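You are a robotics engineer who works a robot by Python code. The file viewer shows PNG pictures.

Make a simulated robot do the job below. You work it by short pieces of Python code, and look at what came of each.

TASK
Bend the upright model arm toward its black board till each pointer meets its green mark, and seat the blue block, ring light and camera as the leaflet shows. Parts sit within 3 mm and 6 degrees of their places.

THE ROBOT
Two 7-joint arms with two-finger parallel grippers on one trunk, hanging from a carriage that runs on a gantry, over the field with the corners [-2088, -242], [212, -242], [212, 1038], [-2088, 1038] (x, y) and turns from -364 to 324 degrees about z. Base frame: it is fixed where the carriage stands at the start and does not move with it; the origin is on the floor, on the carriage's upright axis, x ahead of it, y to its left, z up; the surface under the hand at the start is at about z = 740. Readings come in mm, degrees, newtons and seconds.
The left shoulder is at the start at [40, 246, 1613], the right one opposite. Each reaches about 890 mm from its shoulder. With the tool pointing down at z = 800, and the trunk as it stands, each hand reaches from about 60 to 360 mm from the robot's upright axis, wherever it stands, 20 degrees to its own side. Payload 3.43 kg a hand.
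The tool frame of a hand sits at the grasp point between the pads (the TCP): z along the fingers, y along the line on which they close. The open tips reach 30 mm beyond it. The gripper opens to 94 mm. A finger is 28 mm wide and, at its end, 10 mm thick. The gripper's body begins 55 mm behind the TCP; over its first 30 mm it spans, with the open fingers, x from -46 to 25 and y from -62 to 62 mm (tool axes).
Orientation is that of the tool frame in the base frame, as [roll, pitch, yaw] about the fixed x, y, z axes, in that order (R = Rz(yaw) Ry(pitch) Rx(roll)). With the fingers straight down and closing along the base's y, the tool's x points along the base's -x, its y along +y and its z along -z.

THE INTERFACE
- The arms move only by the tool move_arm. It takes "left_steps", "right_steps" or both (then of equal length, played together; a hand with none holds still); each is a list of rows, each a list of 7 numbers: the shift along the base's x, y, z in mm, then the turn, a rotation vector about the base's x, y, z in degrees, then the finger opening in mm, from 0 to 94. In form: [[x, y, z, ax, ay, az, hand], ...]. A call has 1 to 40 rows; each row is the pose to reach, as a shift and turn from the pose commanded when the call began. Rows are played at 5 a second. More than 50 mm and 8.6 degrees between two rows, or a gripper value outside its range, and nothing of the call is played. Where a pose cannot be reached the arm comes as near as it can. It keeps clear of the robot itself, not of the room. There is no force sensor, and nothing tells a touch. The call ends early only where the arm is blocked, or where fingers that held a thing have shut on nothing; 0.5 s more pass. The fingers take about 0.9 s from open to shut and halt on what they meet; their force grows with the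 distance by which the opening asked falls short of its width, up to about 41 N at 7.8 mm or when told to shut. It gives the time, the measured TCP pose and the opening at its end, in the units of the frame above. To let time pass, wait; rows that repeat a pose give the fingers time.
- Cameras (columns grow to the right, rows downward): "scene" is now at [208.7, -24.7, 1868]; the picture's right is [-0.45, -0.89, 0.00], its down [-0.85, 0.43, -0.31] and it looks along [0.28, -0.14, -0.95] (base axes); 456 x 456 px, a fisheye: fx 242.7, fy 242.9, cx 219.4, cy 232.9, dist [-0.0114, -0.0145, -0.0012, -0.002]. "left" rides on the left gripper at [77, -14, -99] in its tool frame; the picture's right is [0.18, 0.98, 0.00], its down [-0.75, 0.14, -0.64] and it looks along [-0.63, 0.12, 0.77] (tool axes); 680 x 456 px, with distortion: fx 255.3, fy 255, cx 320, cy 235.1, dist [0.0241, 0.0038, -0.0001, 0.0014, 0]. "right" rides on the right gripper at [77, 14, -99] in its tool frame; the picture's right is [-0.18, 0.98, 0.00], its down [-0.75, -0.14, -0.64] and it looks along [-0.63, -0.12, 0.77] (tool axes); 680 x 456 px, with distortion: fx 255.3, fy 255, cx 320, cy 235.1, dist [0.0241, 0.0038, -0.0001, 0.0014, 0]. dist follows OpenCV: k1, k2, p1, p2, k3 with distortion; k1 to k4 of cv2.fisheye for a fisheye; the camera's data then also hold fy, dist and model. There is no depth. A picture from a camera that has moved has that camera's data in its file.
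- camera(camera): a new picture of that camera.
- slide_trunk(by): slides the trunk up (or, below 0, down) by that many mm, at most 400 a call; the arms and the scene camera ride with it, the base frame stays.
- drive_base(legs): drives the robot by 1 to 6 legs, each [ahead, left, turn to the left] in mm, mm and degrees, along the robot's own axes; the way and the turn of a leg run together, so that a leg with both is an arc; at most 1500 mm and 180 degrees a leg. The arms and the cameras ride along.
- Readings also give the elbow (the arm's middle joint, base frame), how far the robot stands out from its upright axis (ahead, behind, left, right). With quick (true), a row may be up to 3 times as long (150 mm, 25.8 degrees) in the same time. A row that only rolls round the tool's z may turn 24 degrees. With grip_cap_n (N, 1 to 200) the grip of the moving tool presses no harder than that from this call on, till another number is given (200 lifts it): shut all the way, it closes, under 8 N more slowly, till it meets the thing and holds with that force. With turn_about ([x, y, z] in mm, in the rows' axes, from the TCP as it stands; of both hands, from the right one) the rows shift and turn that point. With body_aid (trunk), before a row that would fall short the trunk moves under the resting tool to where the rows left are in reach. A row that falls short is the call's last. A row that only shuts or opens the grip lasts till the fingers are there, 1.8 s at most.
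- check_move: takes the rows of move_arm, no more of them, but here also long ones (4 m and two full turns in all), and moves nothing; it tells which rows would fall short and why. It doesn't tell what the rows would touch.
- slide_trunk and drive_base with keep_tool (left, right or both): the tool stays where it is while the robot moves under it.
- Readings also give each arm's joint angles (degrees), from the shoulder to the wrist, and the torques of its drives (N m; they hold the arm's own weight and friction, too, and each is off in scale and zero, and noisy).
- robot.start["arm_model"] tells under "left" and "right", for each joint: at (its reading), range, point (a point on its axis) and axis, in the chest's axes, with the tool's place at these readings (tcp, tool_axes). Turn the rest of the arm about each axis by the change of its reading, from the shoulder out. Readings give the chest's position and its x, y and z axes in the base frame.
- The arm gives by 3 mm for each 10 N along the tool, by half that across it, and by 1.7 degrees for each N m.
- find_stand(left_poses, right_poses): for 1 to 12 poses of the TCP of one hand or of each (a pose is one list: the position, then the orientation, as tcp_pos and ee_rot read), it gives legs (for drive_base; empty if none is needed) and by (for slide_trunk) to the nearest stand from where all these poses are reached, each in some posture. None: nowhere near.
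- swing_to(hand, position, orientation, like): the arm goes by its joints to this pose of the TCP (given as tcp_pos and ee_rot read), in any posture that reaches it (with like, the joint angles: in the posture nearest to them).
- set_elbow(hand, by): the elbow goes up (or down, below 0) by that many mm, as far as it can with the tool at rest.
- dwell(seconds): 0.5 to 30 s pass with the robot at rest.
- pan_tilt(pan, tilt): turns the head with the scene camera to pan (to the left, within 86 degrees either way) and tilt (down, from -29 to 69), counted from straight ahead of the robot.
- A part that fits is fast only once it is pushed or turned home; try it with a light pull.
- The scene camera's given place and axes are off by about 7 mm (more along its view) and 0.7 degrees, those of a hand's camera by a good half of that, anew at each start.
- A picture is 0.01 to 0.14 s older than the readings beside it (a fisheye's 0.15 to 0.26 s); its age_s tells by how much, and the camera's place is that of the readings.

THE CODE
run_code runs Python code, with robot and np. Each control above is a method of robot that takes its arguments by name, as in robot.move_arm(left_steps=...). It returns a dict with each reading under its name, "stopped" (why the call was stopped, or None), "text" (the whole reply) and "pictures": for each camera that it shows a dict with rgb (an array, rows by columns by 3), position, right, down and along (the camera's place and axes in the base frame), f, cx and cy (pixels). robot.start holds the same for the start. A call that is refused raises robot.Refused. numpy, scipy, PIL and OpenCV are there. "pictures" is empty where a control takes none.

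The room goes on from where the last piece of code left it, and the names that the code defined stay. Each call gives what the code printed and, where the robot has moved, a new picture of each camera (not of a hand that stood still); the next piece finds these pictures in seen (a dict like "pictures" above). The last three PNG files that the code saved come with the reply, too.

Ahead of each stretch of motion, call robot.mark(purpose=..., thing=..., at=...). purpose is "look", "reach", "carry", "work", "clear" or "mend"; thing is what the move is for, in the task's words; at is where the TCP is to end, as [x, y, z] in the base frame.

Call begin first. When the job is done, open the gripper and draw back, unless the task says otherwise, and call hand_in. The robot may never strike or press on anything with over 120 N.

Request:
begin()

```text
The code runs in /workdir/runs/start0.
time_s: 0.0
left_tcp_pos: [451.2, 106.1, 1115.7]
left_ee_rot: [180.0, 0.0, 180.0]
left_grip_width: 94.2
left_joint angles: [6.9, -1.8, -20.2, 91.5, 4.7, -98.7, 15.6]
left_joint torques: [11.96, -4.68, -0.7, 9.04, 0.23, -0.02, 0.02]
left_elbow: [111.5, 224.3, 1279.5]
right_tcp_pos: [430.9, -312.6, 1112.4]
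right_ee_rot: [-180.0, 0.0, 180.0]
right_grip_width: 94.2
right_joint angles: [0.7, -0.7, 11.2, 98.7, -5.1, -99.3, -6.2]
right_joint torques: [9.89, 2.43, -0.65, 8.44, -0.04, -0.03, -0.03]
right_elbow: [73.4, -247.1, 1275.5]
trunk travel left (down, up): [-766.0, 15.0]
robot x, y, heading: [0.1, -1.4, 0.1]
stands out: [499.0, 94.0, 306.0, 374.0]
chest position: [0.3, 1.6, 1614.8]
chest axes: [[1.0, 0.0, 0.0], [0.0, 1.0, 0.0], [0.0, 0.0, 1.0]]
head pan, tilt: [-26.8, 71.7]
at 0 s; pictures: scene, right, left
```

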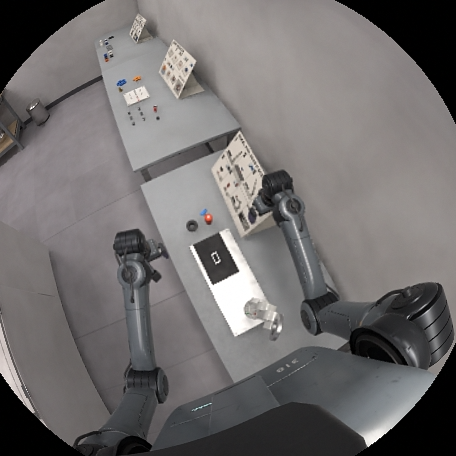

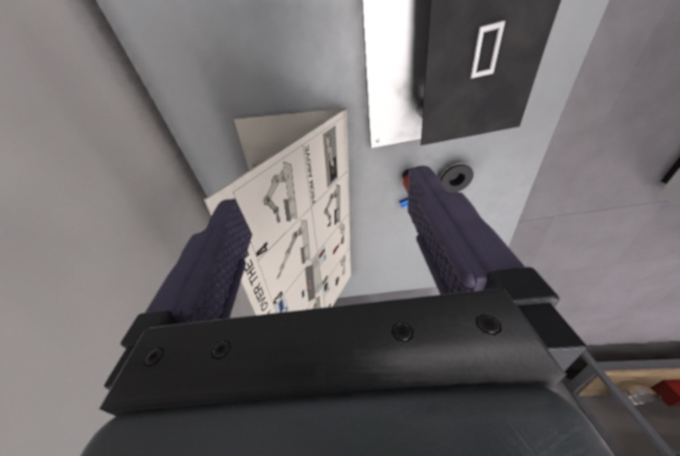

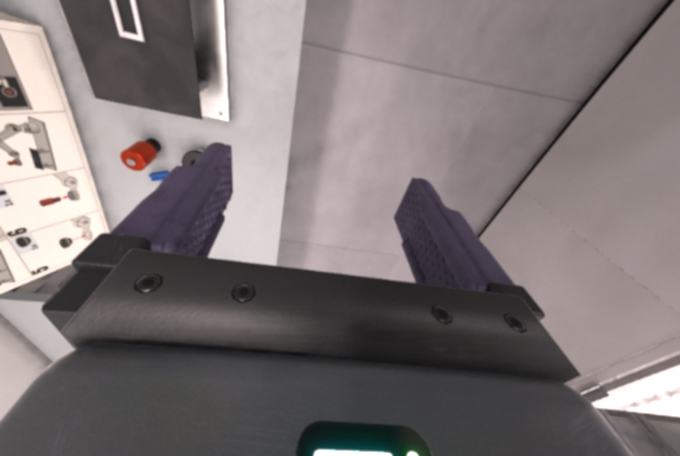

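```python
import os, json
from PIL import Image
import cv2
s=robot.start
for k,v in s.items():
    if k not in('pictures','text'): print(k,v)
for c,p in s['pictures'].items():
    print(c,{k:(v if k!='rgb' else v.shape) for k,v in p.items()})
def save(img,name,scale=3,box=None):
    if box is not None:
        x0,y0,x1,y1=box; img=img[y0:y1,x0:x1]
    im=cv2.resize(img,None,fx=scale,fy=scale,interpolation=cv2.INTER_CUBIC)
    Image.fromarray(im).save(name)
save(s['pictures']['scene']['rgb'],'scene.png',3)
save(s['pictures']['right']['rgb'],'right.png',2)
save(s['pictures']['left']['rgb'],'left.png',2)
print(os.listdir('.'), [m for m in dir(robot) if not m.startswith('_')])
```

```text
stopped None
time_s 0.0
left_tcp_pos [451.2, 106.1, 1115.7]
left_ee_rot [180.0, 0.0, 180.0]
left_grip_width 94.2
left_joint angles [6.9, -1.8, -20.2, 91.5, 4.7, -98.7, 15.6]
left_joint torques [11.96, -4.68, -0.7, 9.04, 0.23, -0.02, 0.02]
left_elbow [111.5, 224.3, 1279.5]
right_tcp_pos [430.9, -312.6, 1112.4]
right_ee_rot [-180.0, 0.0, 180.0]
right_grip_width 94.2
right_joint angles [0.7, -0.7, 11.2, 98.7, -5.1, -99.3, -6.2]
right_joint torques [9.89, 2.43, -0.65, 8.44, -0.04, -0.03, -0.03]
right_elbow [73.4, -247.1, 1275.5]
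trunk travel left (down, up) [-766.0, 15.0]
robot x, y, heading [0.1, -1.4, 0.1]
stands out [499.0, 94.0, 306.0, 374.0]
chest position [0.3, 1.6, 1614.8]
chest axes [[1.0, 0.0, 0.0], [0.0, 1.0, 0.0], [0.0, 0.0, 1.0]]
head pan, tilt [-26.8, 71.7]
arm_model {'left': {'at': [6.92, -1.8, -20.18, 91.54, 4.66, -98.68, 15.64], 'range': [[-66.0, 170.0], [-23.0, 147.0], [-147.0, 147.0], [2.0, 144.0], [-84.0, 84.0], [-115.0, 115.0], [-172.0, 172.0]], 'point': [[40.0, 173.2, 0.0], [40.0, 246.2, 0.0], [52.2, 243.0, -100.8], [109.9, 224.7, -332.3], [376.8, 126.1, -320.6], [451.2, 105.3, -308.8], [451.2, 105.3, -363.8]], 'axis': [[0.0, -1.0, 0.0], [0.9927, 0.0, 0.1205], [-0.1205, 0.0315, 0.9922], [-0.3461, -0.9381, -0.0123], [-0.1454, 0.0407, 0.9885], [-0.2696, -0.963, 0.0], [0.0, 0.0, 1.0]], 'slides': [False, False, False, False, False, False, False], 'tcp': [451.2, 105.3, -498.8], 'tool_axes': [[-1.0, 0.0, 0.0], [0.0, 1.0, 0.0], [0.0, 0.0, -1.0]]}, 'right': {'at': [0.71, -0.69, 11.22, 98.7, -5.07, -99.3, -6.21], 'range': [[-66.0, 170.0], [-23.0, 147.0], [-147.0, 147.0], [2.0, 144.0], [-84.0, 84.0], [-115.0, 115.0], [-172.0, 172.0]], 'point': [[40.0, -173.2, 0.0], [40.0, -246.2, 0.0], [41.3, -245.0, -101.6], [74.9, -248.2, -338.4], [353.8, -303.7, -323.7], [430.5, -312.0, -311.1], [430.5, -312.0, -366.1]], 'axis': [[0.0, -1.0, 0.0], [-0.9999, 0.0, -0.0124], [0.0124, 0.0121, -0.9998], [-0.1944, -0.9808, -0.0143], [0.1606, -0.0175, -0.9869], [-0.1081, -0.9941, 0.0], [0.0, 0.0, -1.0]], 'slides': [False, False, False, False, False, False, False], 'tcp': [430.5, -312.0, -501.1], 'tool_axes': [[-1.0, -0.0001, 0.0], [-0.0001, 1.0, 0.0], [0.0, 0.0, -1.0]]}}
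scene {'position': array([ 208.7,  -24.7, 1868. ]), 'right': array([-0.4507, -0.8927,  0.    ]), 'down': array([-0.8474,  0.4278, -0.3144]), 'along': array([ 0.2807, -0.1417, -0.9493]), 'f': 242.7, 'cx': 219.4, 'cy': 232.9, 'fy': 242.9, 'dist': array([-0.0114, -0.0145, -0.0012, -0.002 ]), 'model': 'fisheye', 'age_s': 0.205, 'rgb': (456, 456, 3)}
right {'position': array([ 353.7, -297.2, 1210.6]), 'right': array([1.853e-01, 9.827e-01, 6.000e-04]), 'down': array([ 0.7535, -0.1425,  0.6418]), 'along': array([ 0.6307, -0.1184, -0.7669]), 'f': 255.3, 'cx': 320.0, 'cy': 235.1, 'fy': 255.0, 'dist': array([ 0.0241,  0.0038, -0.0001,  0.0014,  0.    ]), 'model': 'radial', 'age_s': 0.082, 'rgb': (456, 680, 3)}
left {'position': array([ 373.1,   90.4, 1213.4]), 'right': array([-1.825e-01,  9.832e-01, -5.000e-04]), 'down': array([0.7538, 0.1402, 0.6419]), 'along': array([ 0.6313,  0.1168, -0.7668]), 'f': 255.3, 'cx': 320.0, 'cy': 235.1, 'fy': 255.0, 'dist': array([ 0.0241,  0.0038, -0.0001,  0.0014,  0.    ]), 'model': 'radial', 'age_s': 0.099, 'rgb': (456, 680, 3)}
['now.json', '.link', '.new', '.mark', 'scene.png', '.shown', 'printed.txt', 'left.png', 'pics', 'right.png'] ['Refused', 'start']
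at 0 s; pictures: scene.png, right.png, left.png
```

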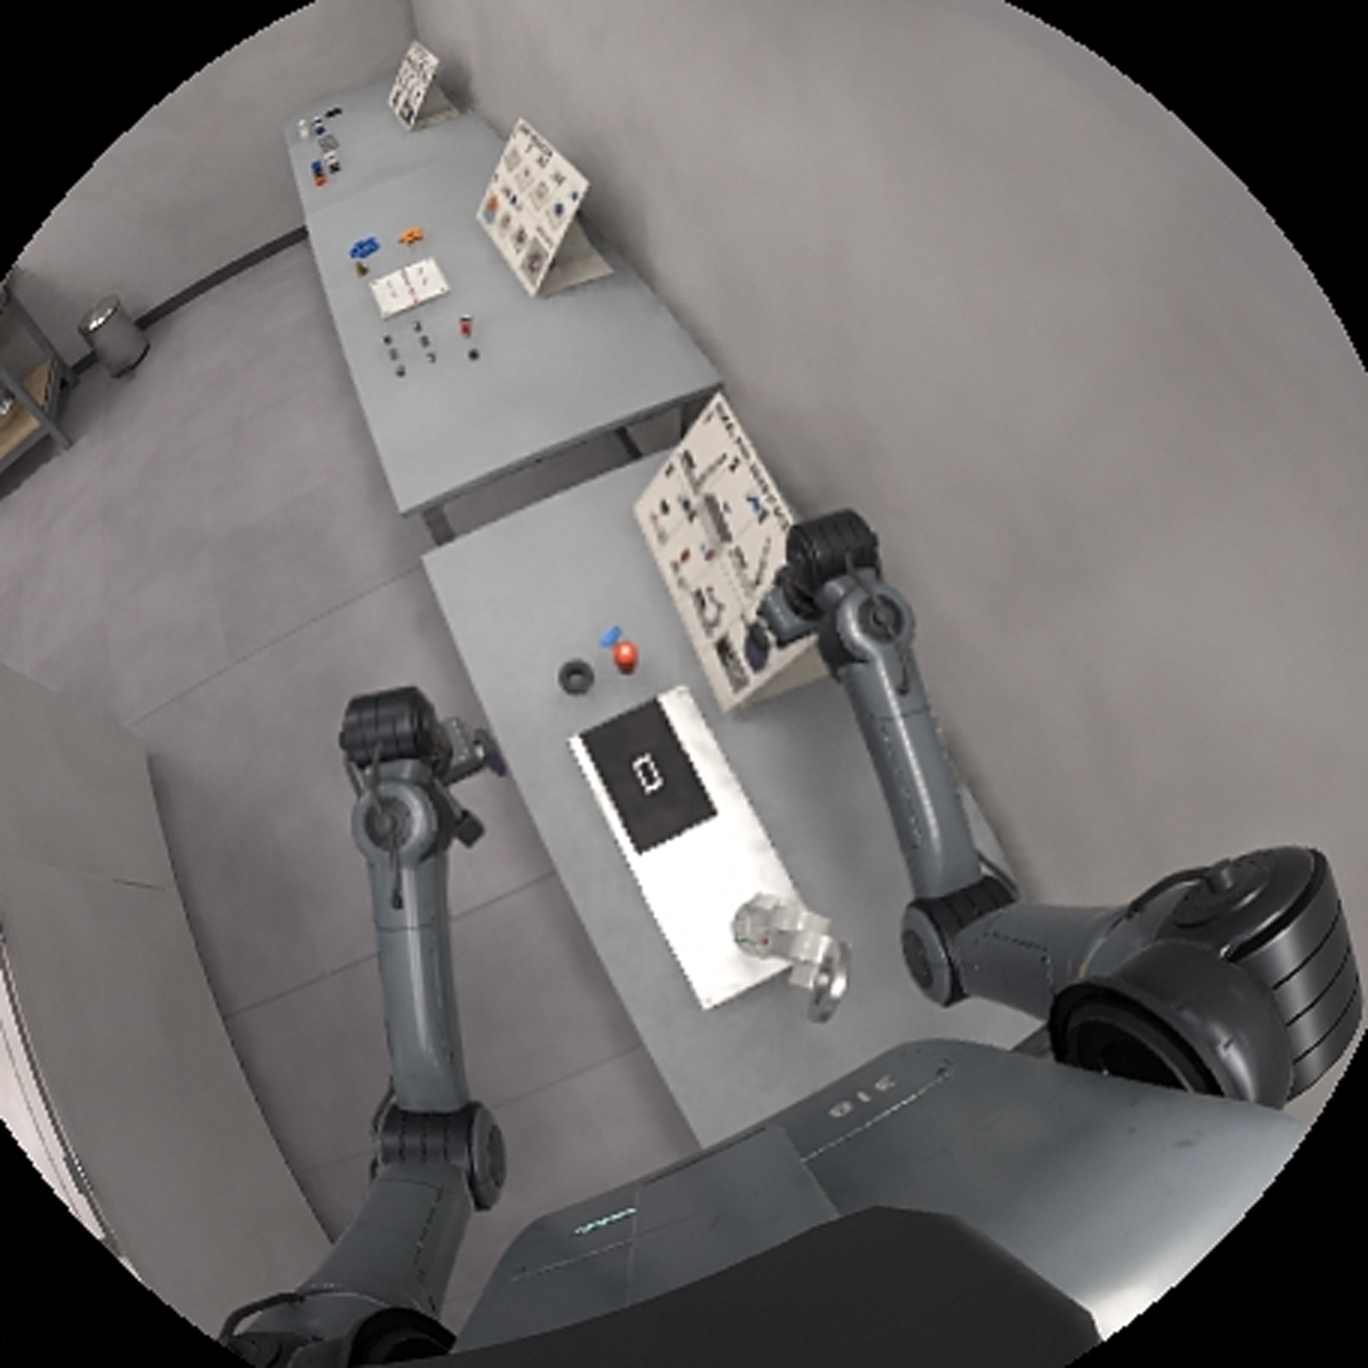

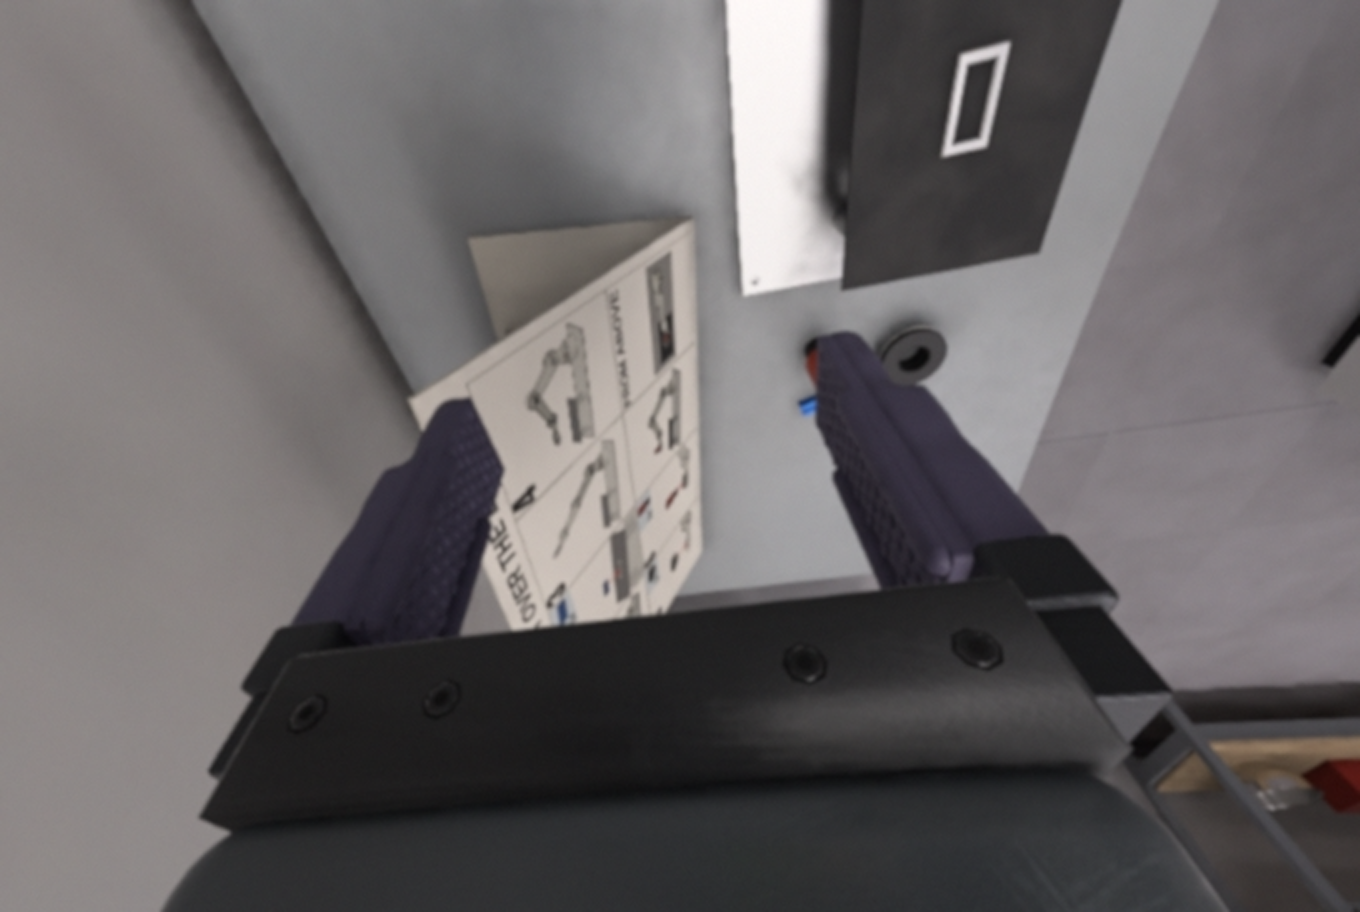

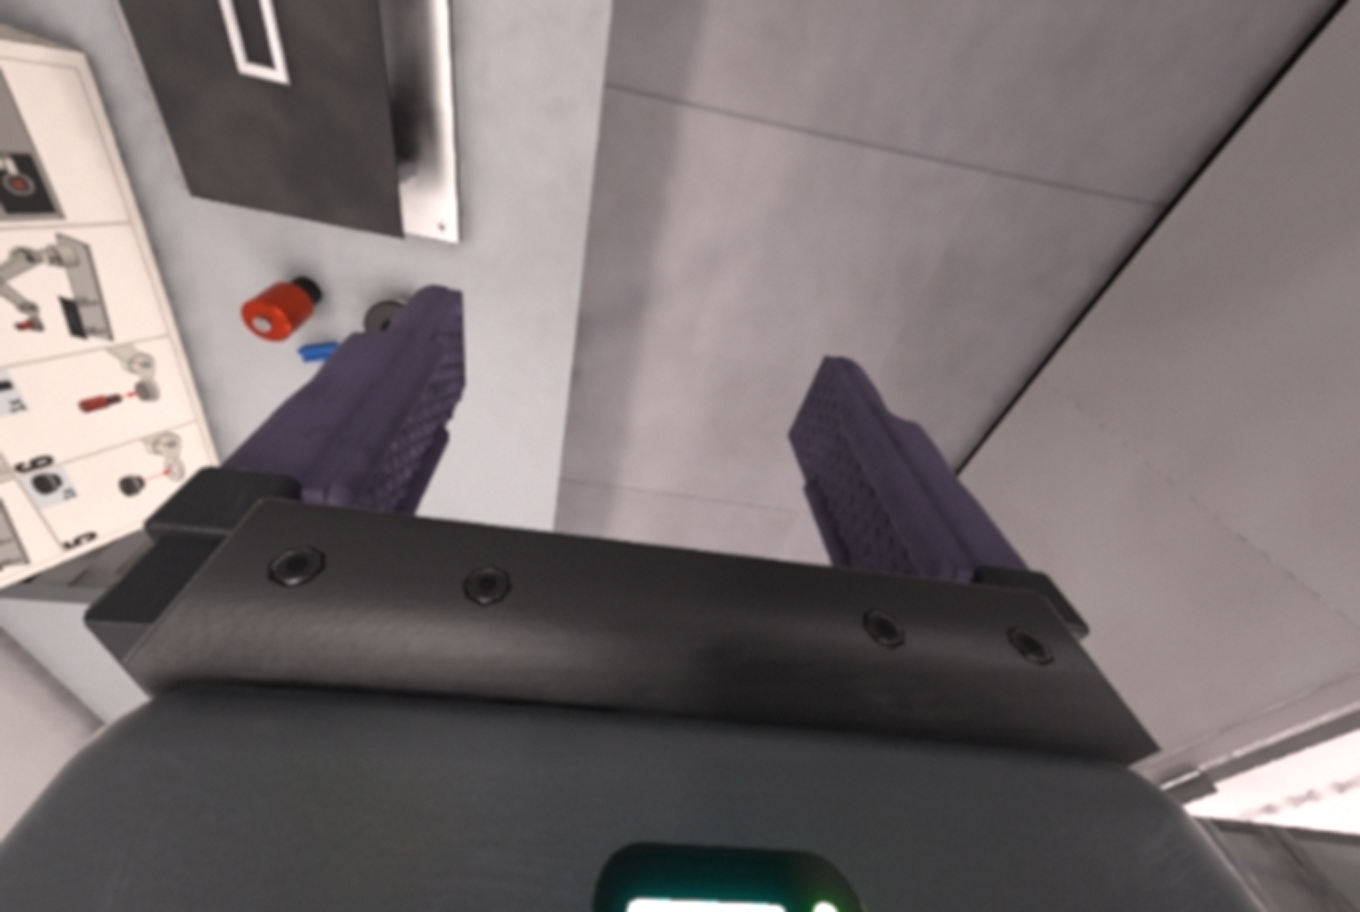

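```python
from scipy.spatial.transform import Rotation as Rot
from scipy.optimize import least_squares
np.set_printoptions(precision=2,suppress=True,linewidth=160)
def K(p): return np.array([[p['f'],0,p['cx']],[0,p.get('fy',p['f']),p['cy']],[0,0,1.]])
def Rc(p):
    M=np.array([p['right'],p['down'],p['along']]).T
    u,_,vt=np.linalg.svd(M); return u@vt
def ray(p,uv):
    uv=np.array(uv,float).reshape(-1,1,2)
    if p.get('model')=='fisheye':
        n=cv2.fisheye.undistortPoints(uv,K(p),np.array(p['dist'],float))
    else:
        n=cv2.undistortPointsIter(uv,K(p),np.array(p['dist'],float),None,None,(cv2.TERM_CRITERIA_COUNT|cv2.TERM_CRITERIA_EPS,50,1e-9))
    n=n.reshape(-1,2); d=np.c_[n,np.ones(len(n))]@Rc(p).T
    d/=np.linalg.norm(d,axis=1)[:,None]
    return d if len(d)>1 else d[0]
def proj(p,P):
    P=np.array(P,float); sh=P.shape[:-1]; P=P.reshape(-1,3)
    c=(P-p['position'])@Rc(p)
    d=p['dist']
    if p.get('model')=='fisheye':
        r=np.hypot(c[:,0],c[:,1])+1e-12; th=np.arctan2(r,c[:,2])
        td=th*(1+d[0]*th**2+d[1]*th**4+d[2]*th**6+d[3]*th**8)
        x=c[:,0]/r*td;y=c[:,1]/r*td
    else:
        z=np.maximum(c[:,2],1e-3)
        a=c[:,0]/z;b=c[:,1]/z;r2=a*a+b*b
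        k=1+d[0]*r2+d[1]*r2**2+d[4]*r2**3
        x=a*k+2*d[2]*a*b+d[3]*(r2+2*a*a);y=b*k+d[2]*(r2+2*b*b)+2*d[3]*a*b
    return np.c_[p['f']*x+p['cx'],p.get('fy',p['f'])*y+p['cy']].reshape(sh+(2,))
def onplane(p,uv,val,ax=2):
    d=np.atleast_2d(ray(p,uv)); t=(val-p['position'][ax])/d[:,ax]
    o=p['position']+d*t[:,None]
    return o if len(o)>1 else o[0]
def tri(obs):
    A=np.zeros((3,3));b=np.zeros(3)
    for p,uv in obs:
        d=ray(p,uv);M=np.eye(3)-np.outer(d,d);A+=M;b+=M@p['position']
    X=np.linalg.solve(A,b)
    return X,[np.round(proj(p,X)-np.array(uv),1).tolist() for p,uv in obs]
def ortho(p,origin,ex,ey,w,h,sc):
    xs,ys=np.meshgrid(np.arange(int(w*sc))/sc,np.arange(int(h*sc))/sc)
    P=np.array(origin,float)+xs[...,None]*np.array(ex,float)+ys[...,None]*np.array(ey,float)
    uv=proj(p,P).astype(np.float32)
    return cv2.remap(p['rgb'],uv[...,0],uv[...,1],cv2.INTER_CUBIC)
S0=s['pictures']['scene'];R0=s['pictures']['right'];L0=s['pictures']['left']
f3=lambda u,v:((u+.5)/3-.5,(v+.5)/3-.5)
f2=lambda u,v:((u+.5)/2-.5,(v+.5)/2-.5)
print('board corner +y',tri([(R0,f2(1040,252)),(L0,f2(404,238))]))
print('board corner -y',tri([(R0,f2(842,289)),(L0,f2(190,193))]))
print('frame',tri([(R0,f2(943,157)),(L0,f2(238,72))]),tri([(R0,f2(988,149)),(L0,f2(289,84))]))
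print('leaflet corner',tri([(R0,f2(693,220)),(L0,f2(83,52))]))
for n,uv in dict(plate1=(571,739),plate2=(688,686),plate3=(706,1008),base=(765,925),ring=(576,677),cam=(626,668),blue=(611,636),tc=(423,555),l1=(724,712),l2=(635,510),t2=(700,1145)).items():
    print(n,onplane(S0,f3(*uv),740))
print(onplane(R0,f2(743,295),745),onplane(L0,f2(459,241),745))
print('leaf top',tri([(R0,f2(411,400)),(S0,f3(850,640))]))
save(S0['rgb'],'a.png',8,(170,190,310,350))
```

```text
board corner +y (array([510.72, -51.09, 841.06]), [[0.7, -4.3], [-0.4, 4.2]])
board corner -y (array([ 509.03, -180.53,  843.29]), [[0.1, -4.3], [0.1, 4.8]])
frame (array([ 437.3 , -127.97,  846.96]), [[1.0, -5.7], [0.7, 6.4]]) (array([ 437.91, -102.52,  846.23]), [[1.4, -6.6], [0.4, 6.9]])
leaflet corner (array([ 463.38, -275.3 ,  760.54]), [[-0.2, -5.2], [1.3, 6.9]])
plate1 [546.78 -36.01 740.  ]
plate2 [ 542.05 -246.    740.  ]
plate3 [ 70.67 -34.56 740.  ]
base [ 143.48 -173.97  740.  ]
ring [639.7  -87.84 740.  ]
cam [ 616.42 -168.87  740.  ]
blue [ 679.91 -171.45  740.  ]
tc [990.02  69.63 740.  ]
l1 [ 475.88 -277.73  740.  ]
l2 [ 889.13 -318.5   740.  ]
t2 [-126.4    74.52  740.  ]
[ 546.81 -237.47  745.  ] [532.57 -40.   745.  ]
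leaf top (array([ 397.65, -357.98, 1121.81]), [[-13.8, -2.5], [-1.5, -0.0]])
at 0 s; pictures: a.png
```

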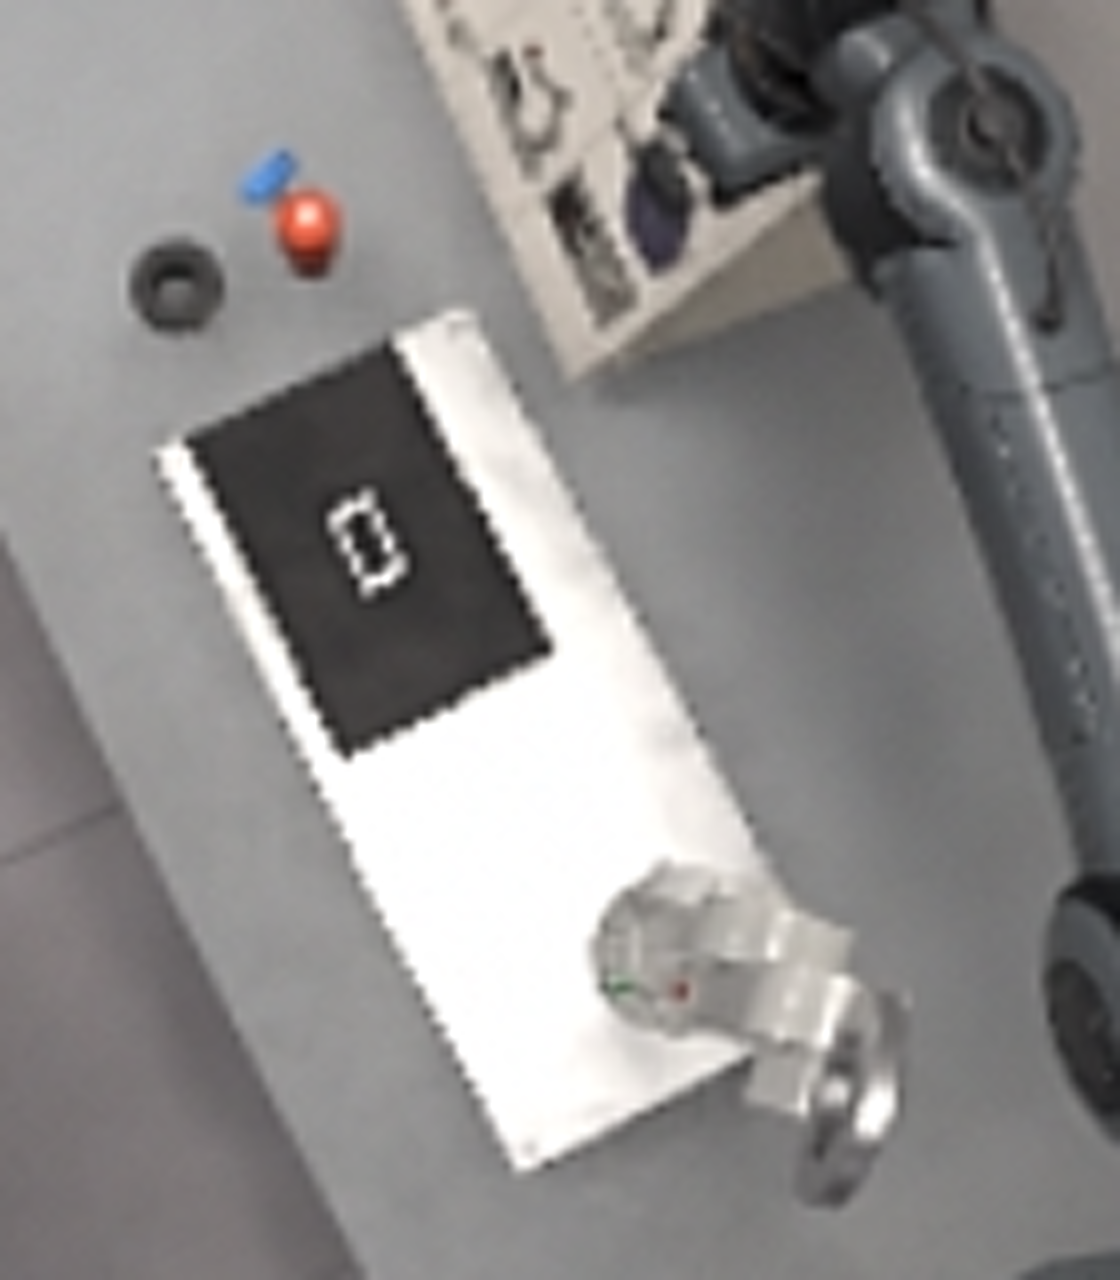

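```python
A=np.array([476,-278,740.]);B=np.array([889,-318.5,740.])
ex=(A-B)/np.linalg.norm(A-B); n=np.array([-ex[1],ex[0],0]); print(n)
d=ray(S0,f3(720,393)); t=((B-S0['position'])@ex)/(d@ex); T=S0['position']+d*t; print('top',T,T-B,np.linalg.norm(T-B))
ey=(B-T)/np.linalg.norm(T-B)
ims=[ortho(p,T-ex*30-ey*30,ex,ey,480,400,2.5) for p in (S0,R0,L0)]
for i,im in enumerate(ims): Image.fromarray(im).save(f'lf{i}.png')
for uv in [(830,1200),(900,1000),(680,990),(620,988)]:
    print(onplane(S0,(170+uv[0]/8-.5,190+uv[1]/8-.5),-140,1),onplane(S0,(170+uv[0]/8-.5,190+uv[1]/8-.5),-120,1))
```

```text
[-0.1 -1.   0. ]
top [ 874.36 -467.84 1003.35] [ -14.64 -149.34  263.35] 303.1035820237702
[  31.16 -140.   1038.76] [  61.95 -120.   1182.6 ]
[ 136.14 -140.   1344.85] [ 148.73 -120.   1435.59]
[ 135.82 -140.    919.82] [ 148.46 -120.   1084.29]
[ 134.35 -140.    653.18] [ 147.25 -120.    863.9 ]
at 0 s; pictures: lf0.png, lf1.png, lf2.png
```

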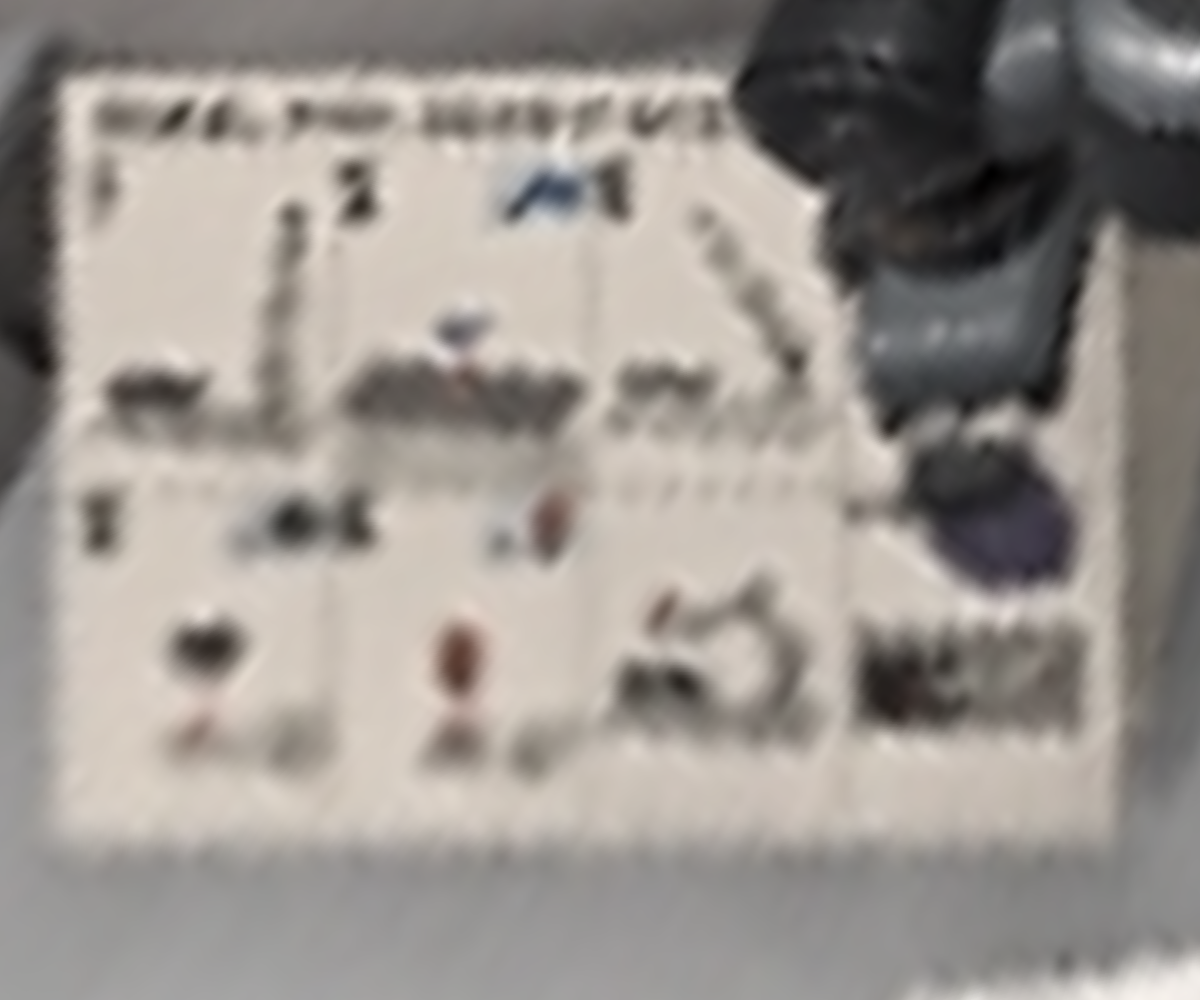

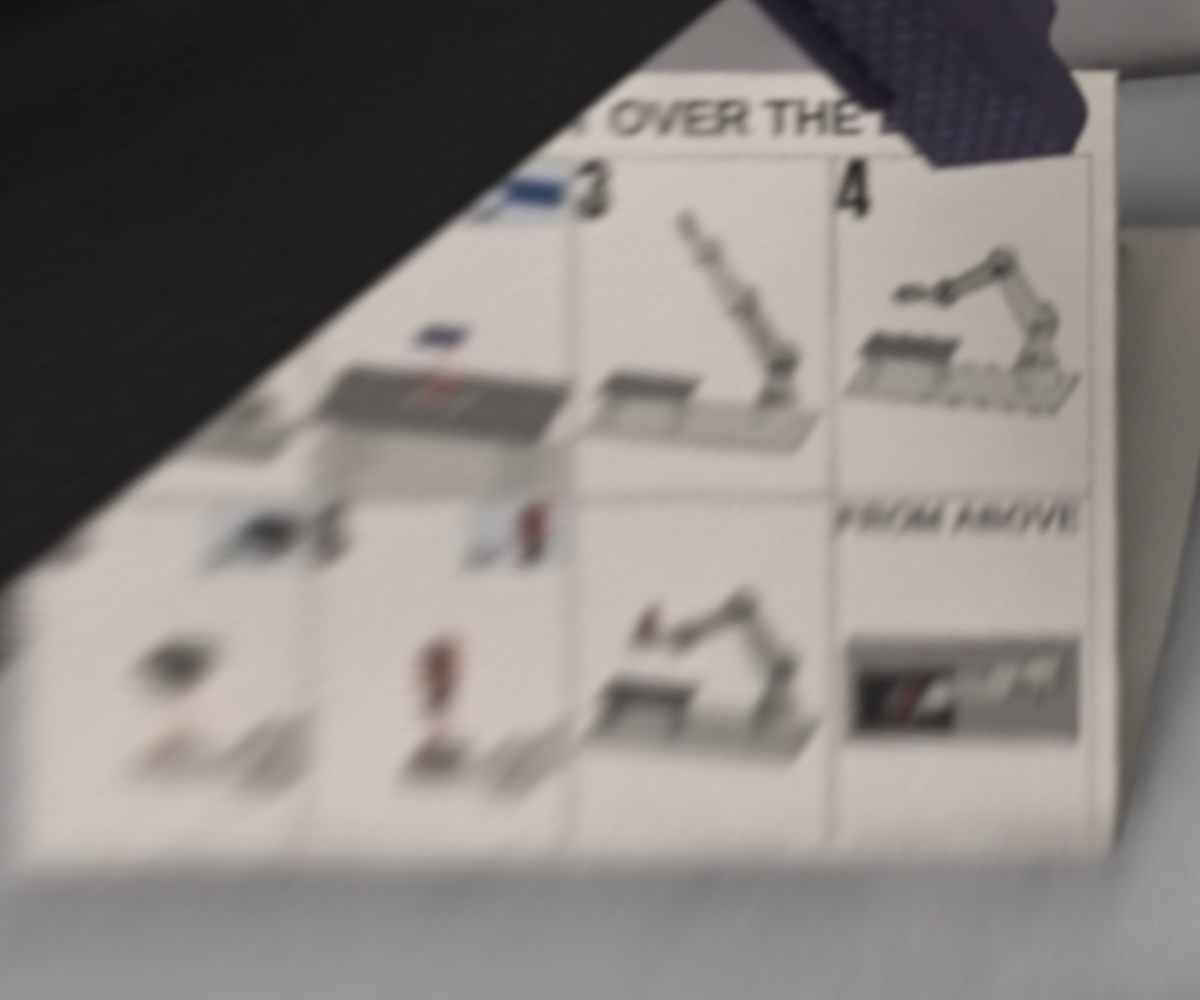

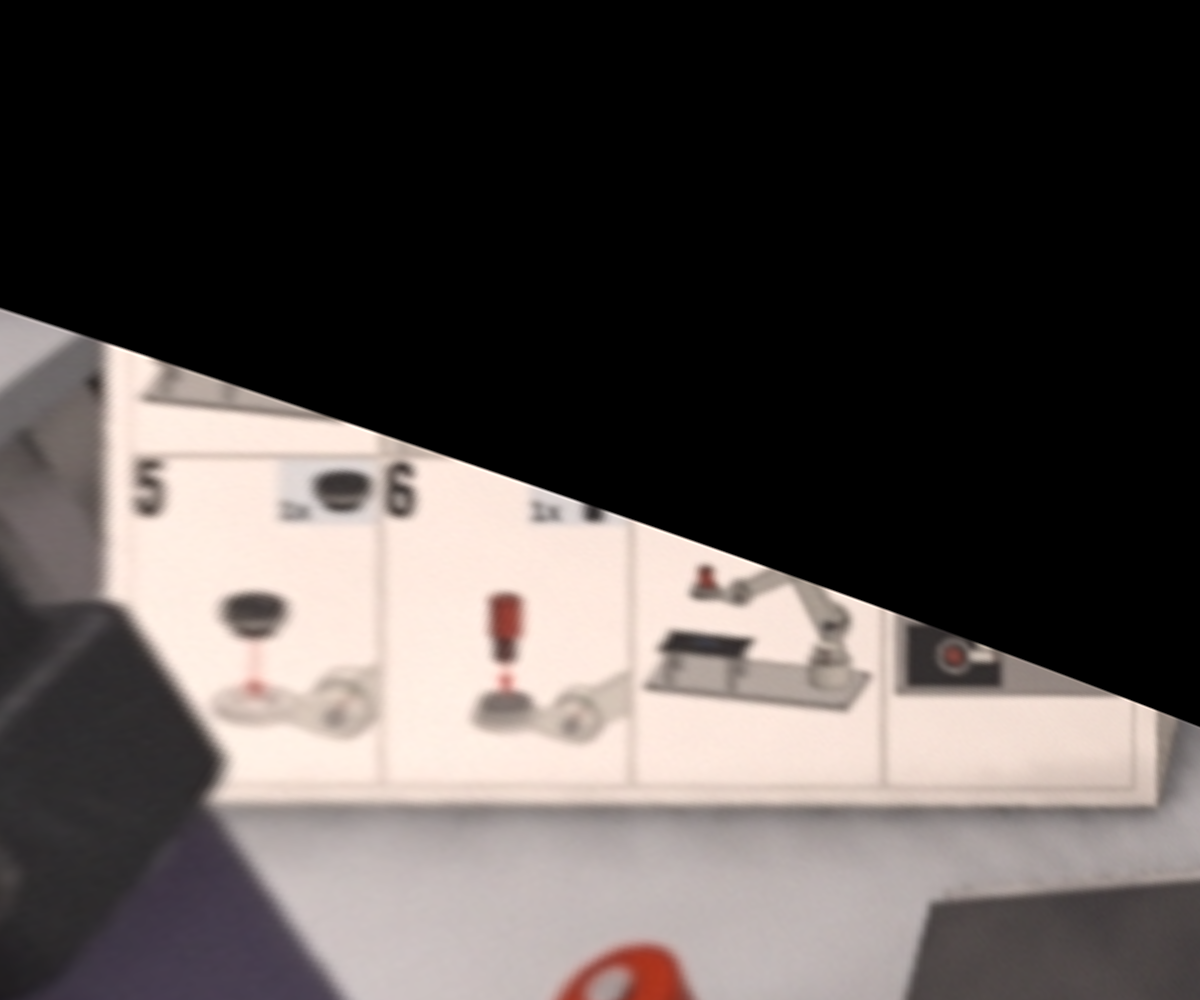

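```python
print('table back',onplane(R0,[f2(195,0),f2(411,395)],740), onplane(S0,[f3(722,380),f3(620,255),f3(965,790)],740))
print('wall/floor?',onplane(S0,[f3(700,420)],0))
AM=s['arm_model']
def fk(hand,q,chest=np.zeros(3),hd=0.):
    m=AM[hand];R=np.eye(3);t=np.zeros(3);pts=[]
    for i in range(7):
        a=np.array(m['axis'][i]);a=a/np.linalg.norm(a);p=np.array(m['point'][i])
        pts.append(R@p+t)
        Ri=Rot.from_rotvec(a*np.radians(q[i]-m['at'][i])).as_matrix()
        t=t+R@(p-Ri@p);R=R@Ri
    C=Rot.from_euler('z',hd,degrees=True).as_matrix()
    return C@(R@np.array(m['tcp'])+t)+chest, C@R@np.array(m['tool_axes']).T, np.array(pts)@C.T+chest
def ik(hand,P,Rm,chest,hd,q0,w=0.02):
    rg=np.array(AM[hand]['range']);q0=np.clip(np.array(q0,float),rg[:,0]+1,rg[:,1]-1)
    def f(q):
        p,R,_=fk(hand,q,chest,hd)
        return np.r_[p-P,np.degrees(Rot.from_matrix(R@Rm.T).as_rotvec())*4,w*(q-q0)]
    r=least_squares(f,q0,bounds=(rg[:,0],rg[:,1]))
    return r.x,np.linalg.norm(r.fun[:6])
def Rtool(z,x):
    z=np.array(z,float);z/=np.linalg.norm(z);x=np.array(x,float);x-=z*(x@z);x/=np.linalg.norm(x)
    return np.array([x,np.cross(z,x),z]).T
def Rdown(az): # az: azimuth to which the camera looks
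    return Rtool([0,0,-1],[-np.cos(np.radians(az)),-np.sin(np.radians(az)),0])
def Ry(a): return Rot.from_euler('y',a,degrees=True).as_matrix()
print('blue ends',onplane(S0,[(170+248/8-.5,190+193/8-.5),(170+292/8-.5,190+158/8-.5)],748))
for st in [((205,380,1300),-90),((205,360,1300),-75),((205,420,1250),-80)]:
    ch=np.array(st[0],float);hd=st[1];print(st)
    for n,h,P,Rm in [('blue','left',(680,-171,765),Rdown(-80)),('frame','left',(410,-115,870),Rdown(0)),('frame2','left',(410,-115,870),Rdown(-180)),('cam','left',(410,-115,1080),Rdown(-90)),
        ('l1','right',(140,-130,980),Rtool([0,-1,0],[0,0,-1])),('l1b','right',(200,-130,960),Ry(35)@Rtool([0,-1,0],[0,0,-1])),
        ('l2','right',(290,-130,1100),Ry(35)@Rtool([0,-1,0],[0,0,-1])),('l2b','right',(320,-130,980),Ry(120)@Rtool([0,-1,0],[0,0,-1])),
        ('l1','left',(140,-130,980),Rtool([0,-1,0],[0,0,-1])),('l2','left',(290,-130,1100),Ry(35)@Rtool([0,-1,0],[0,0,-1])),('l2b','left',(320,-130,980),Ry(120)@Rtool([0,-1,0],[0,0,-1]))]:
        q,e=ik(h,np.array(P,float),Rm,ch,hd,[10,15,0,90,0,-40,0]);print('  ',n,h,np.round(q),round(e,1))
print(robot.find_stand(left_poses=[[680,-171,765,180,0,100],[410,-115,870,180,0,180],[410,-115,1080,180,0,90]]))
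```

```text
table back [[ 286.05 -585.04  740.  ]
 [ 591.95 -590.62  740.  ]] [[1108.58 -625.44  740.  ]
 [1615.73 -626.8   740.  ]
 [ 168.89 -578.96  740.  ]]
wall/floor? [1566.57 -860.85    0.  ]
blue ends [[ 673.39 -153.13  748.  ]
 [ 682.46 -188.13  748.  ]]
((205, 380, 1300), -90)
   blue left [ 29.  13.  21.  51.  -7. -83.  -8.] 0.0
   frame left [  15.    6.  -18.   94.   33. -110.   75.] 0.0
   frame2 left [  13.   -8.    6.   95.  -28. -109.  -68.] 0.0
   cam left [  18.   -2.   -5.  116.   -0. -115.    5.] 90.1
   l1 right [-14.  -8. -28. 107.  25.  -1. -16.] 0.0
   l1b right [ -8.  -8. -39.  97.  37.   2. -47.] 0.0
   l2 right [ -0. -21. -50. 101.  50.  -7. -64.] 0.0
   l2b right [  11.  -14.  -63.   77.   64.   -5. -122.] 0.0
   l1 left [ -9. -20. -38.  91.  34.   8. -21.] 0.0
   l2 left [-14. -15. -26. 124.  23. -18.   7.] 0.0
   l2b left [-21. -23.  -6. 112.  -2.  -2.  96.] 0.0
((205, 360, 1300), -75)
   blue left [ 45.   6.   4.  30.  -5. -74.  -7.] 0.0
   frame left [  22.   -3.  -30.   83.   33. -107.   72.] 0.0
   frame2 left [  19.  -12.   -7.   83.  -34. -107.  -62.] 0.0
   cam left [  25.   -9.  -18.  104.   -0. -115.    5.] 78.0
   l1 right [-25.  -7. -20. 118.  29.   2. -15.] 0.0
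   l1b right [-18.  -5. -30. 108.  42.   5. -48.] 0.0
   l2 right [ -8. -19. -42. 114.  52.  -2. -71.] 0.0
   l2b right [   1.   -9.  -51.   91.   67.    1. -130.] 0.0
   l1 left [-10. -23. -47.  85.  29.   8. -22.] 0.0
   l2 left [-12. -16. -36. 118.  19. -19.   7.] 0.0
   l2b left [-20. -23. -16. 105.  -6.  -4.  94.] 0.0
((205, 420, 1250), -80)
   blue left [ 55.   9.   6.  19.  -3. -74.  -8.] 0.1
   frame left [  31.   -2.  -25.   79.   32. -111.   73.] 0.0
   frame2 left [  28.  -12.   -1.   79.  -31. -111.  -64.] 0.0
   cam left [  37.   -9.  -12.   94.   -0. -115.    5.] 88.0
   l1 right [-12.  -7. -21. 115.  29.  -9. -18.] 0.0
   l1b right [ -6.  -6. -32. 106.  41.  -5. -51.] 0.0
   l2 right [  6. -21. -41. 107.  54. -13. -71.] 0.0
   l2b right [  13.  -10.  -53.   87.   65.  -10. -130.] 0.0
   l1 left [  2. -23. -46.  84.  37.  -1. -19.] 0.0
   l2 left [ -1. -21. -31. 115.  23. -26.   5.] 0.0
   l2b left [-10. -23. -15. 106.   2. -11.  95.] 0.0
{'stopped': None, 'text': 'legs: [[75.0, 75.0, 0.0], [0.0, 0.0, -60.0]]\nby: -400.0', 'legs': [[75.0, 75.0, 0.0], [0.0, 0.0, -60.0]], 'by': -400.0, 'pictures': {}}
at 0 s; pictures: scene
```

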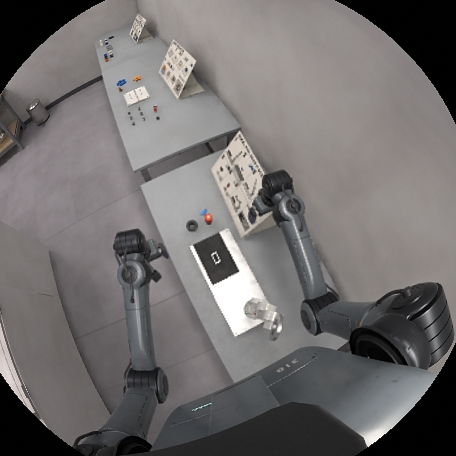

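```python
import pickle
PICS={}
cur=dict(s)
def keep(r):
    global cur
    if 'left_tcp_pos' in r: cur={k:v for k,v in r.items() if k!='pictures'}
    return r
def tool(h,r=None):
    r=r or cur
    return np.array(r[h+'_tcp_pos'],float),Rot.from_euler('xyz',r[h+'_ee_rot'],degrees=True).as_matrix()
def snap(tag,cams=('scene','left','right')):
    for c in cams:
        r=robot.camera(camera=c);keep(r);p=dict(r['pictures'][c]);p['cam']=c;p['rd']={k:v for k,v in cur.items() if k not in('pictures','arm_model','text')}
        PICS[c[0].upper()+str(tag)]=p
    pickle.dump(PICS,open('pics.pkl','wb'))
for c in s['pictures']:
    p=dict(s['pictures'][c]);p['cam']=c;p['rd']={k:v for k,v in s.items() if k not in('pictures','arm_model','text')};PICS[c[0].upper()+'0']=p
robot.mark(purpose='reach',thing='blue block',at=[306,-71,1115])
r=keep(robot.drive_base(legs=[[-73,116,-45]]));print(r['text'])
snap(1)
print(cur['text'])
```

```text
time_s: 2.5
left_tcp_pos: [369.4, -115.4, 1114.5]
left_ee_rot: [179.9, 0.0, 134.7]
left_grip_width: 94.2
left_joint angles: [6.9, -1.8, -20.2, 91.5, 4.7, -98.7, 15.7]
left_joint torques: [11.94, -5.36, -0.99, 8.9, 0.16, 0.01, 0.04]
left_elbow: [217.4, 213.4, 1278.3]
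right_tcp_pos: [59.1, -395.4, 1110.8]
right_ee_rot: [180.0, 0.1, 134.7]
right_grip_width: 94.2
right_joint angles: [0.7, -0.7, 11.2, 98.7, -5.1, -99.3, -6.2]
right_joint torques: [10.04, 2.9, -0.99, 8.15, -0.02, -0.13, 0.04]
right_elbow: [-145.6, -97.5, 1275.8]
trunk travel left (down, up): [-766.0, 15.0]
robot x, y, heading: [-21.0, 133.8, -45.3]
stands out: [499.0, 94.0, 306.0, 374.0]
chest position: [-22.5, 131.8, 1612.8]
chest axes: [[0.7036, -0.7106, 0.0002], [0.7106, 0.7036, 0.0], [-0.0001, 0.0002, 1.0]]
head pan, tilt: [-26.8, 71.7]
time_s: 2.5
left_tcp_pos: [369.4, -115.4, 1114.5]
left_ee_rot: [179.9, 0.0, 134.7]
left_grip_width: 94.2
left_joint angles: [6.9, -1.8, -20.2, 91.5, 4.7, -98.7, 15.7]
left_joint torques: [11.94, -5.36, -0.99, 8.9, 0.16, 0.01, 0.04]
left_elbow: [217.4, 213.4, 1278.3]
right_tcp_pos: [59.1, -395.4, 1110.8]
right_ee_rot: [180.0, 0.1, 134.7]
right_grip_width: 94.2
right_joint angles: [0.7, -0.7, 11.2, 98.7, -5.1, -99.3, -6.2]
right_joint torques: [10.04, 2.9, -0.99, 8.15, -0.02, -0.13, 0.04]
right_elbow: [-145.6, -97.5, 1275.8]
trunk travel left (down, up): [-766.0, 15.0]
robot x, y, heading: [-21.0, 133.8, -45.3]
stands out: [499.0, 94.0, 306.0, 374.0]
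chest position: [-22.5, 131.8, 1612.8]
chest axes: [[0.7036, -0.7106, 0.0002], [0.7106, 0.7036, 0.0], [-0.0001, 0.0002, 1.0]]
head pan, tilt: [-26.8, 71.7]
at 3 s; pictures: scene, right, left
```

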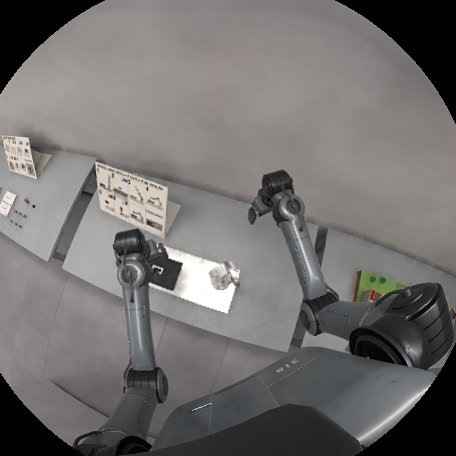

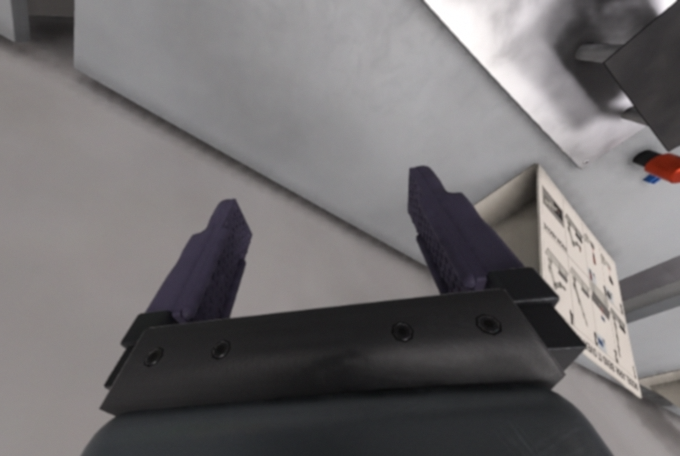

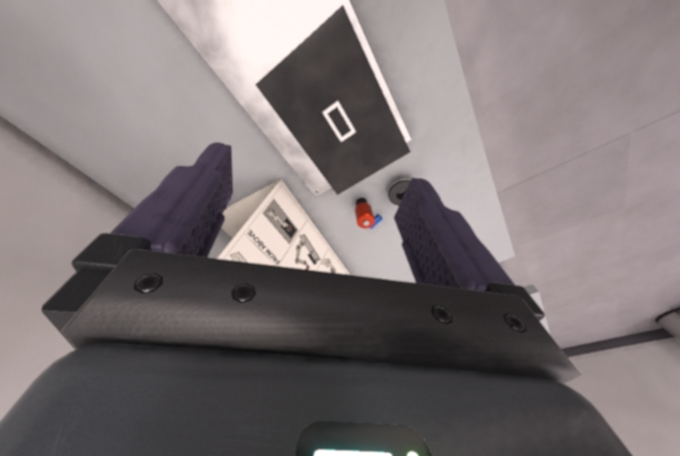

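```python
robot.mark(purpose='reach',thing='blue block',at=[306,-71,1115])
r=keep(robot.drive_base(legs=[[-147,305,-44.7]]));print(r['text'])
snap(2)
save(PICS['S2']['rgb'],'a.png',5,(60,100,300,300))
save(PICS['L2']['rgb'][::-1,::-1],'b.png',2)
save(PICS['R2']['rgb'][::-1,::-1],'c.png',2)
```

```text
time_s: 5.1
left_tcp_pos: [309.0, -69.4, 1115.0]
left_ee_rot: [-180.0, 0.0, 90.9]
left_grip_width: 94.2
left_joint angles: [6.9, -1.8, -20.2, 91.5, 4.7, -98.7, 15.6]
left_joint torques: [11.63, -4.89, -0.89, 9.08, 0.23, -0.06, 0.06]
left_elbow: [425.4, 273.8, 1282.0]
right_tcp_pos: [-109.4, -55.3, 1113.1]
right_ee_rot: [-180.0, 0.1, 90.9]
right_grip_width: 94.2
right_joint angles: [0.7, -0.7, 11.2, 98.7, -5.1, -99.3, -6.2]
right_joint torques: [10.11, 2.42, -0.77, 8.31, -0.04, -0.04, 0.0]
right_elbow: [-50.3, 301.8, 1276.0]
trunk travel left (down, up): [-766.0, 15.0]
robot x, y, heading: [197.9, 378.9, -88.9]
stands out: [499.0, 94.0, 306.0, 374.0]
chest position: [195.6, 380.5, 1612.5]
chest axes: [[0.0162, -0.9999, -0.0001], [0.9999, 0.0162, 0.0001], [0.0, -0.0001, 1.0]]
head pan, tilt: [-26.8, 71.7]
at 5 s; pictures: scene, right, left, a.png, b.png, c.png
```

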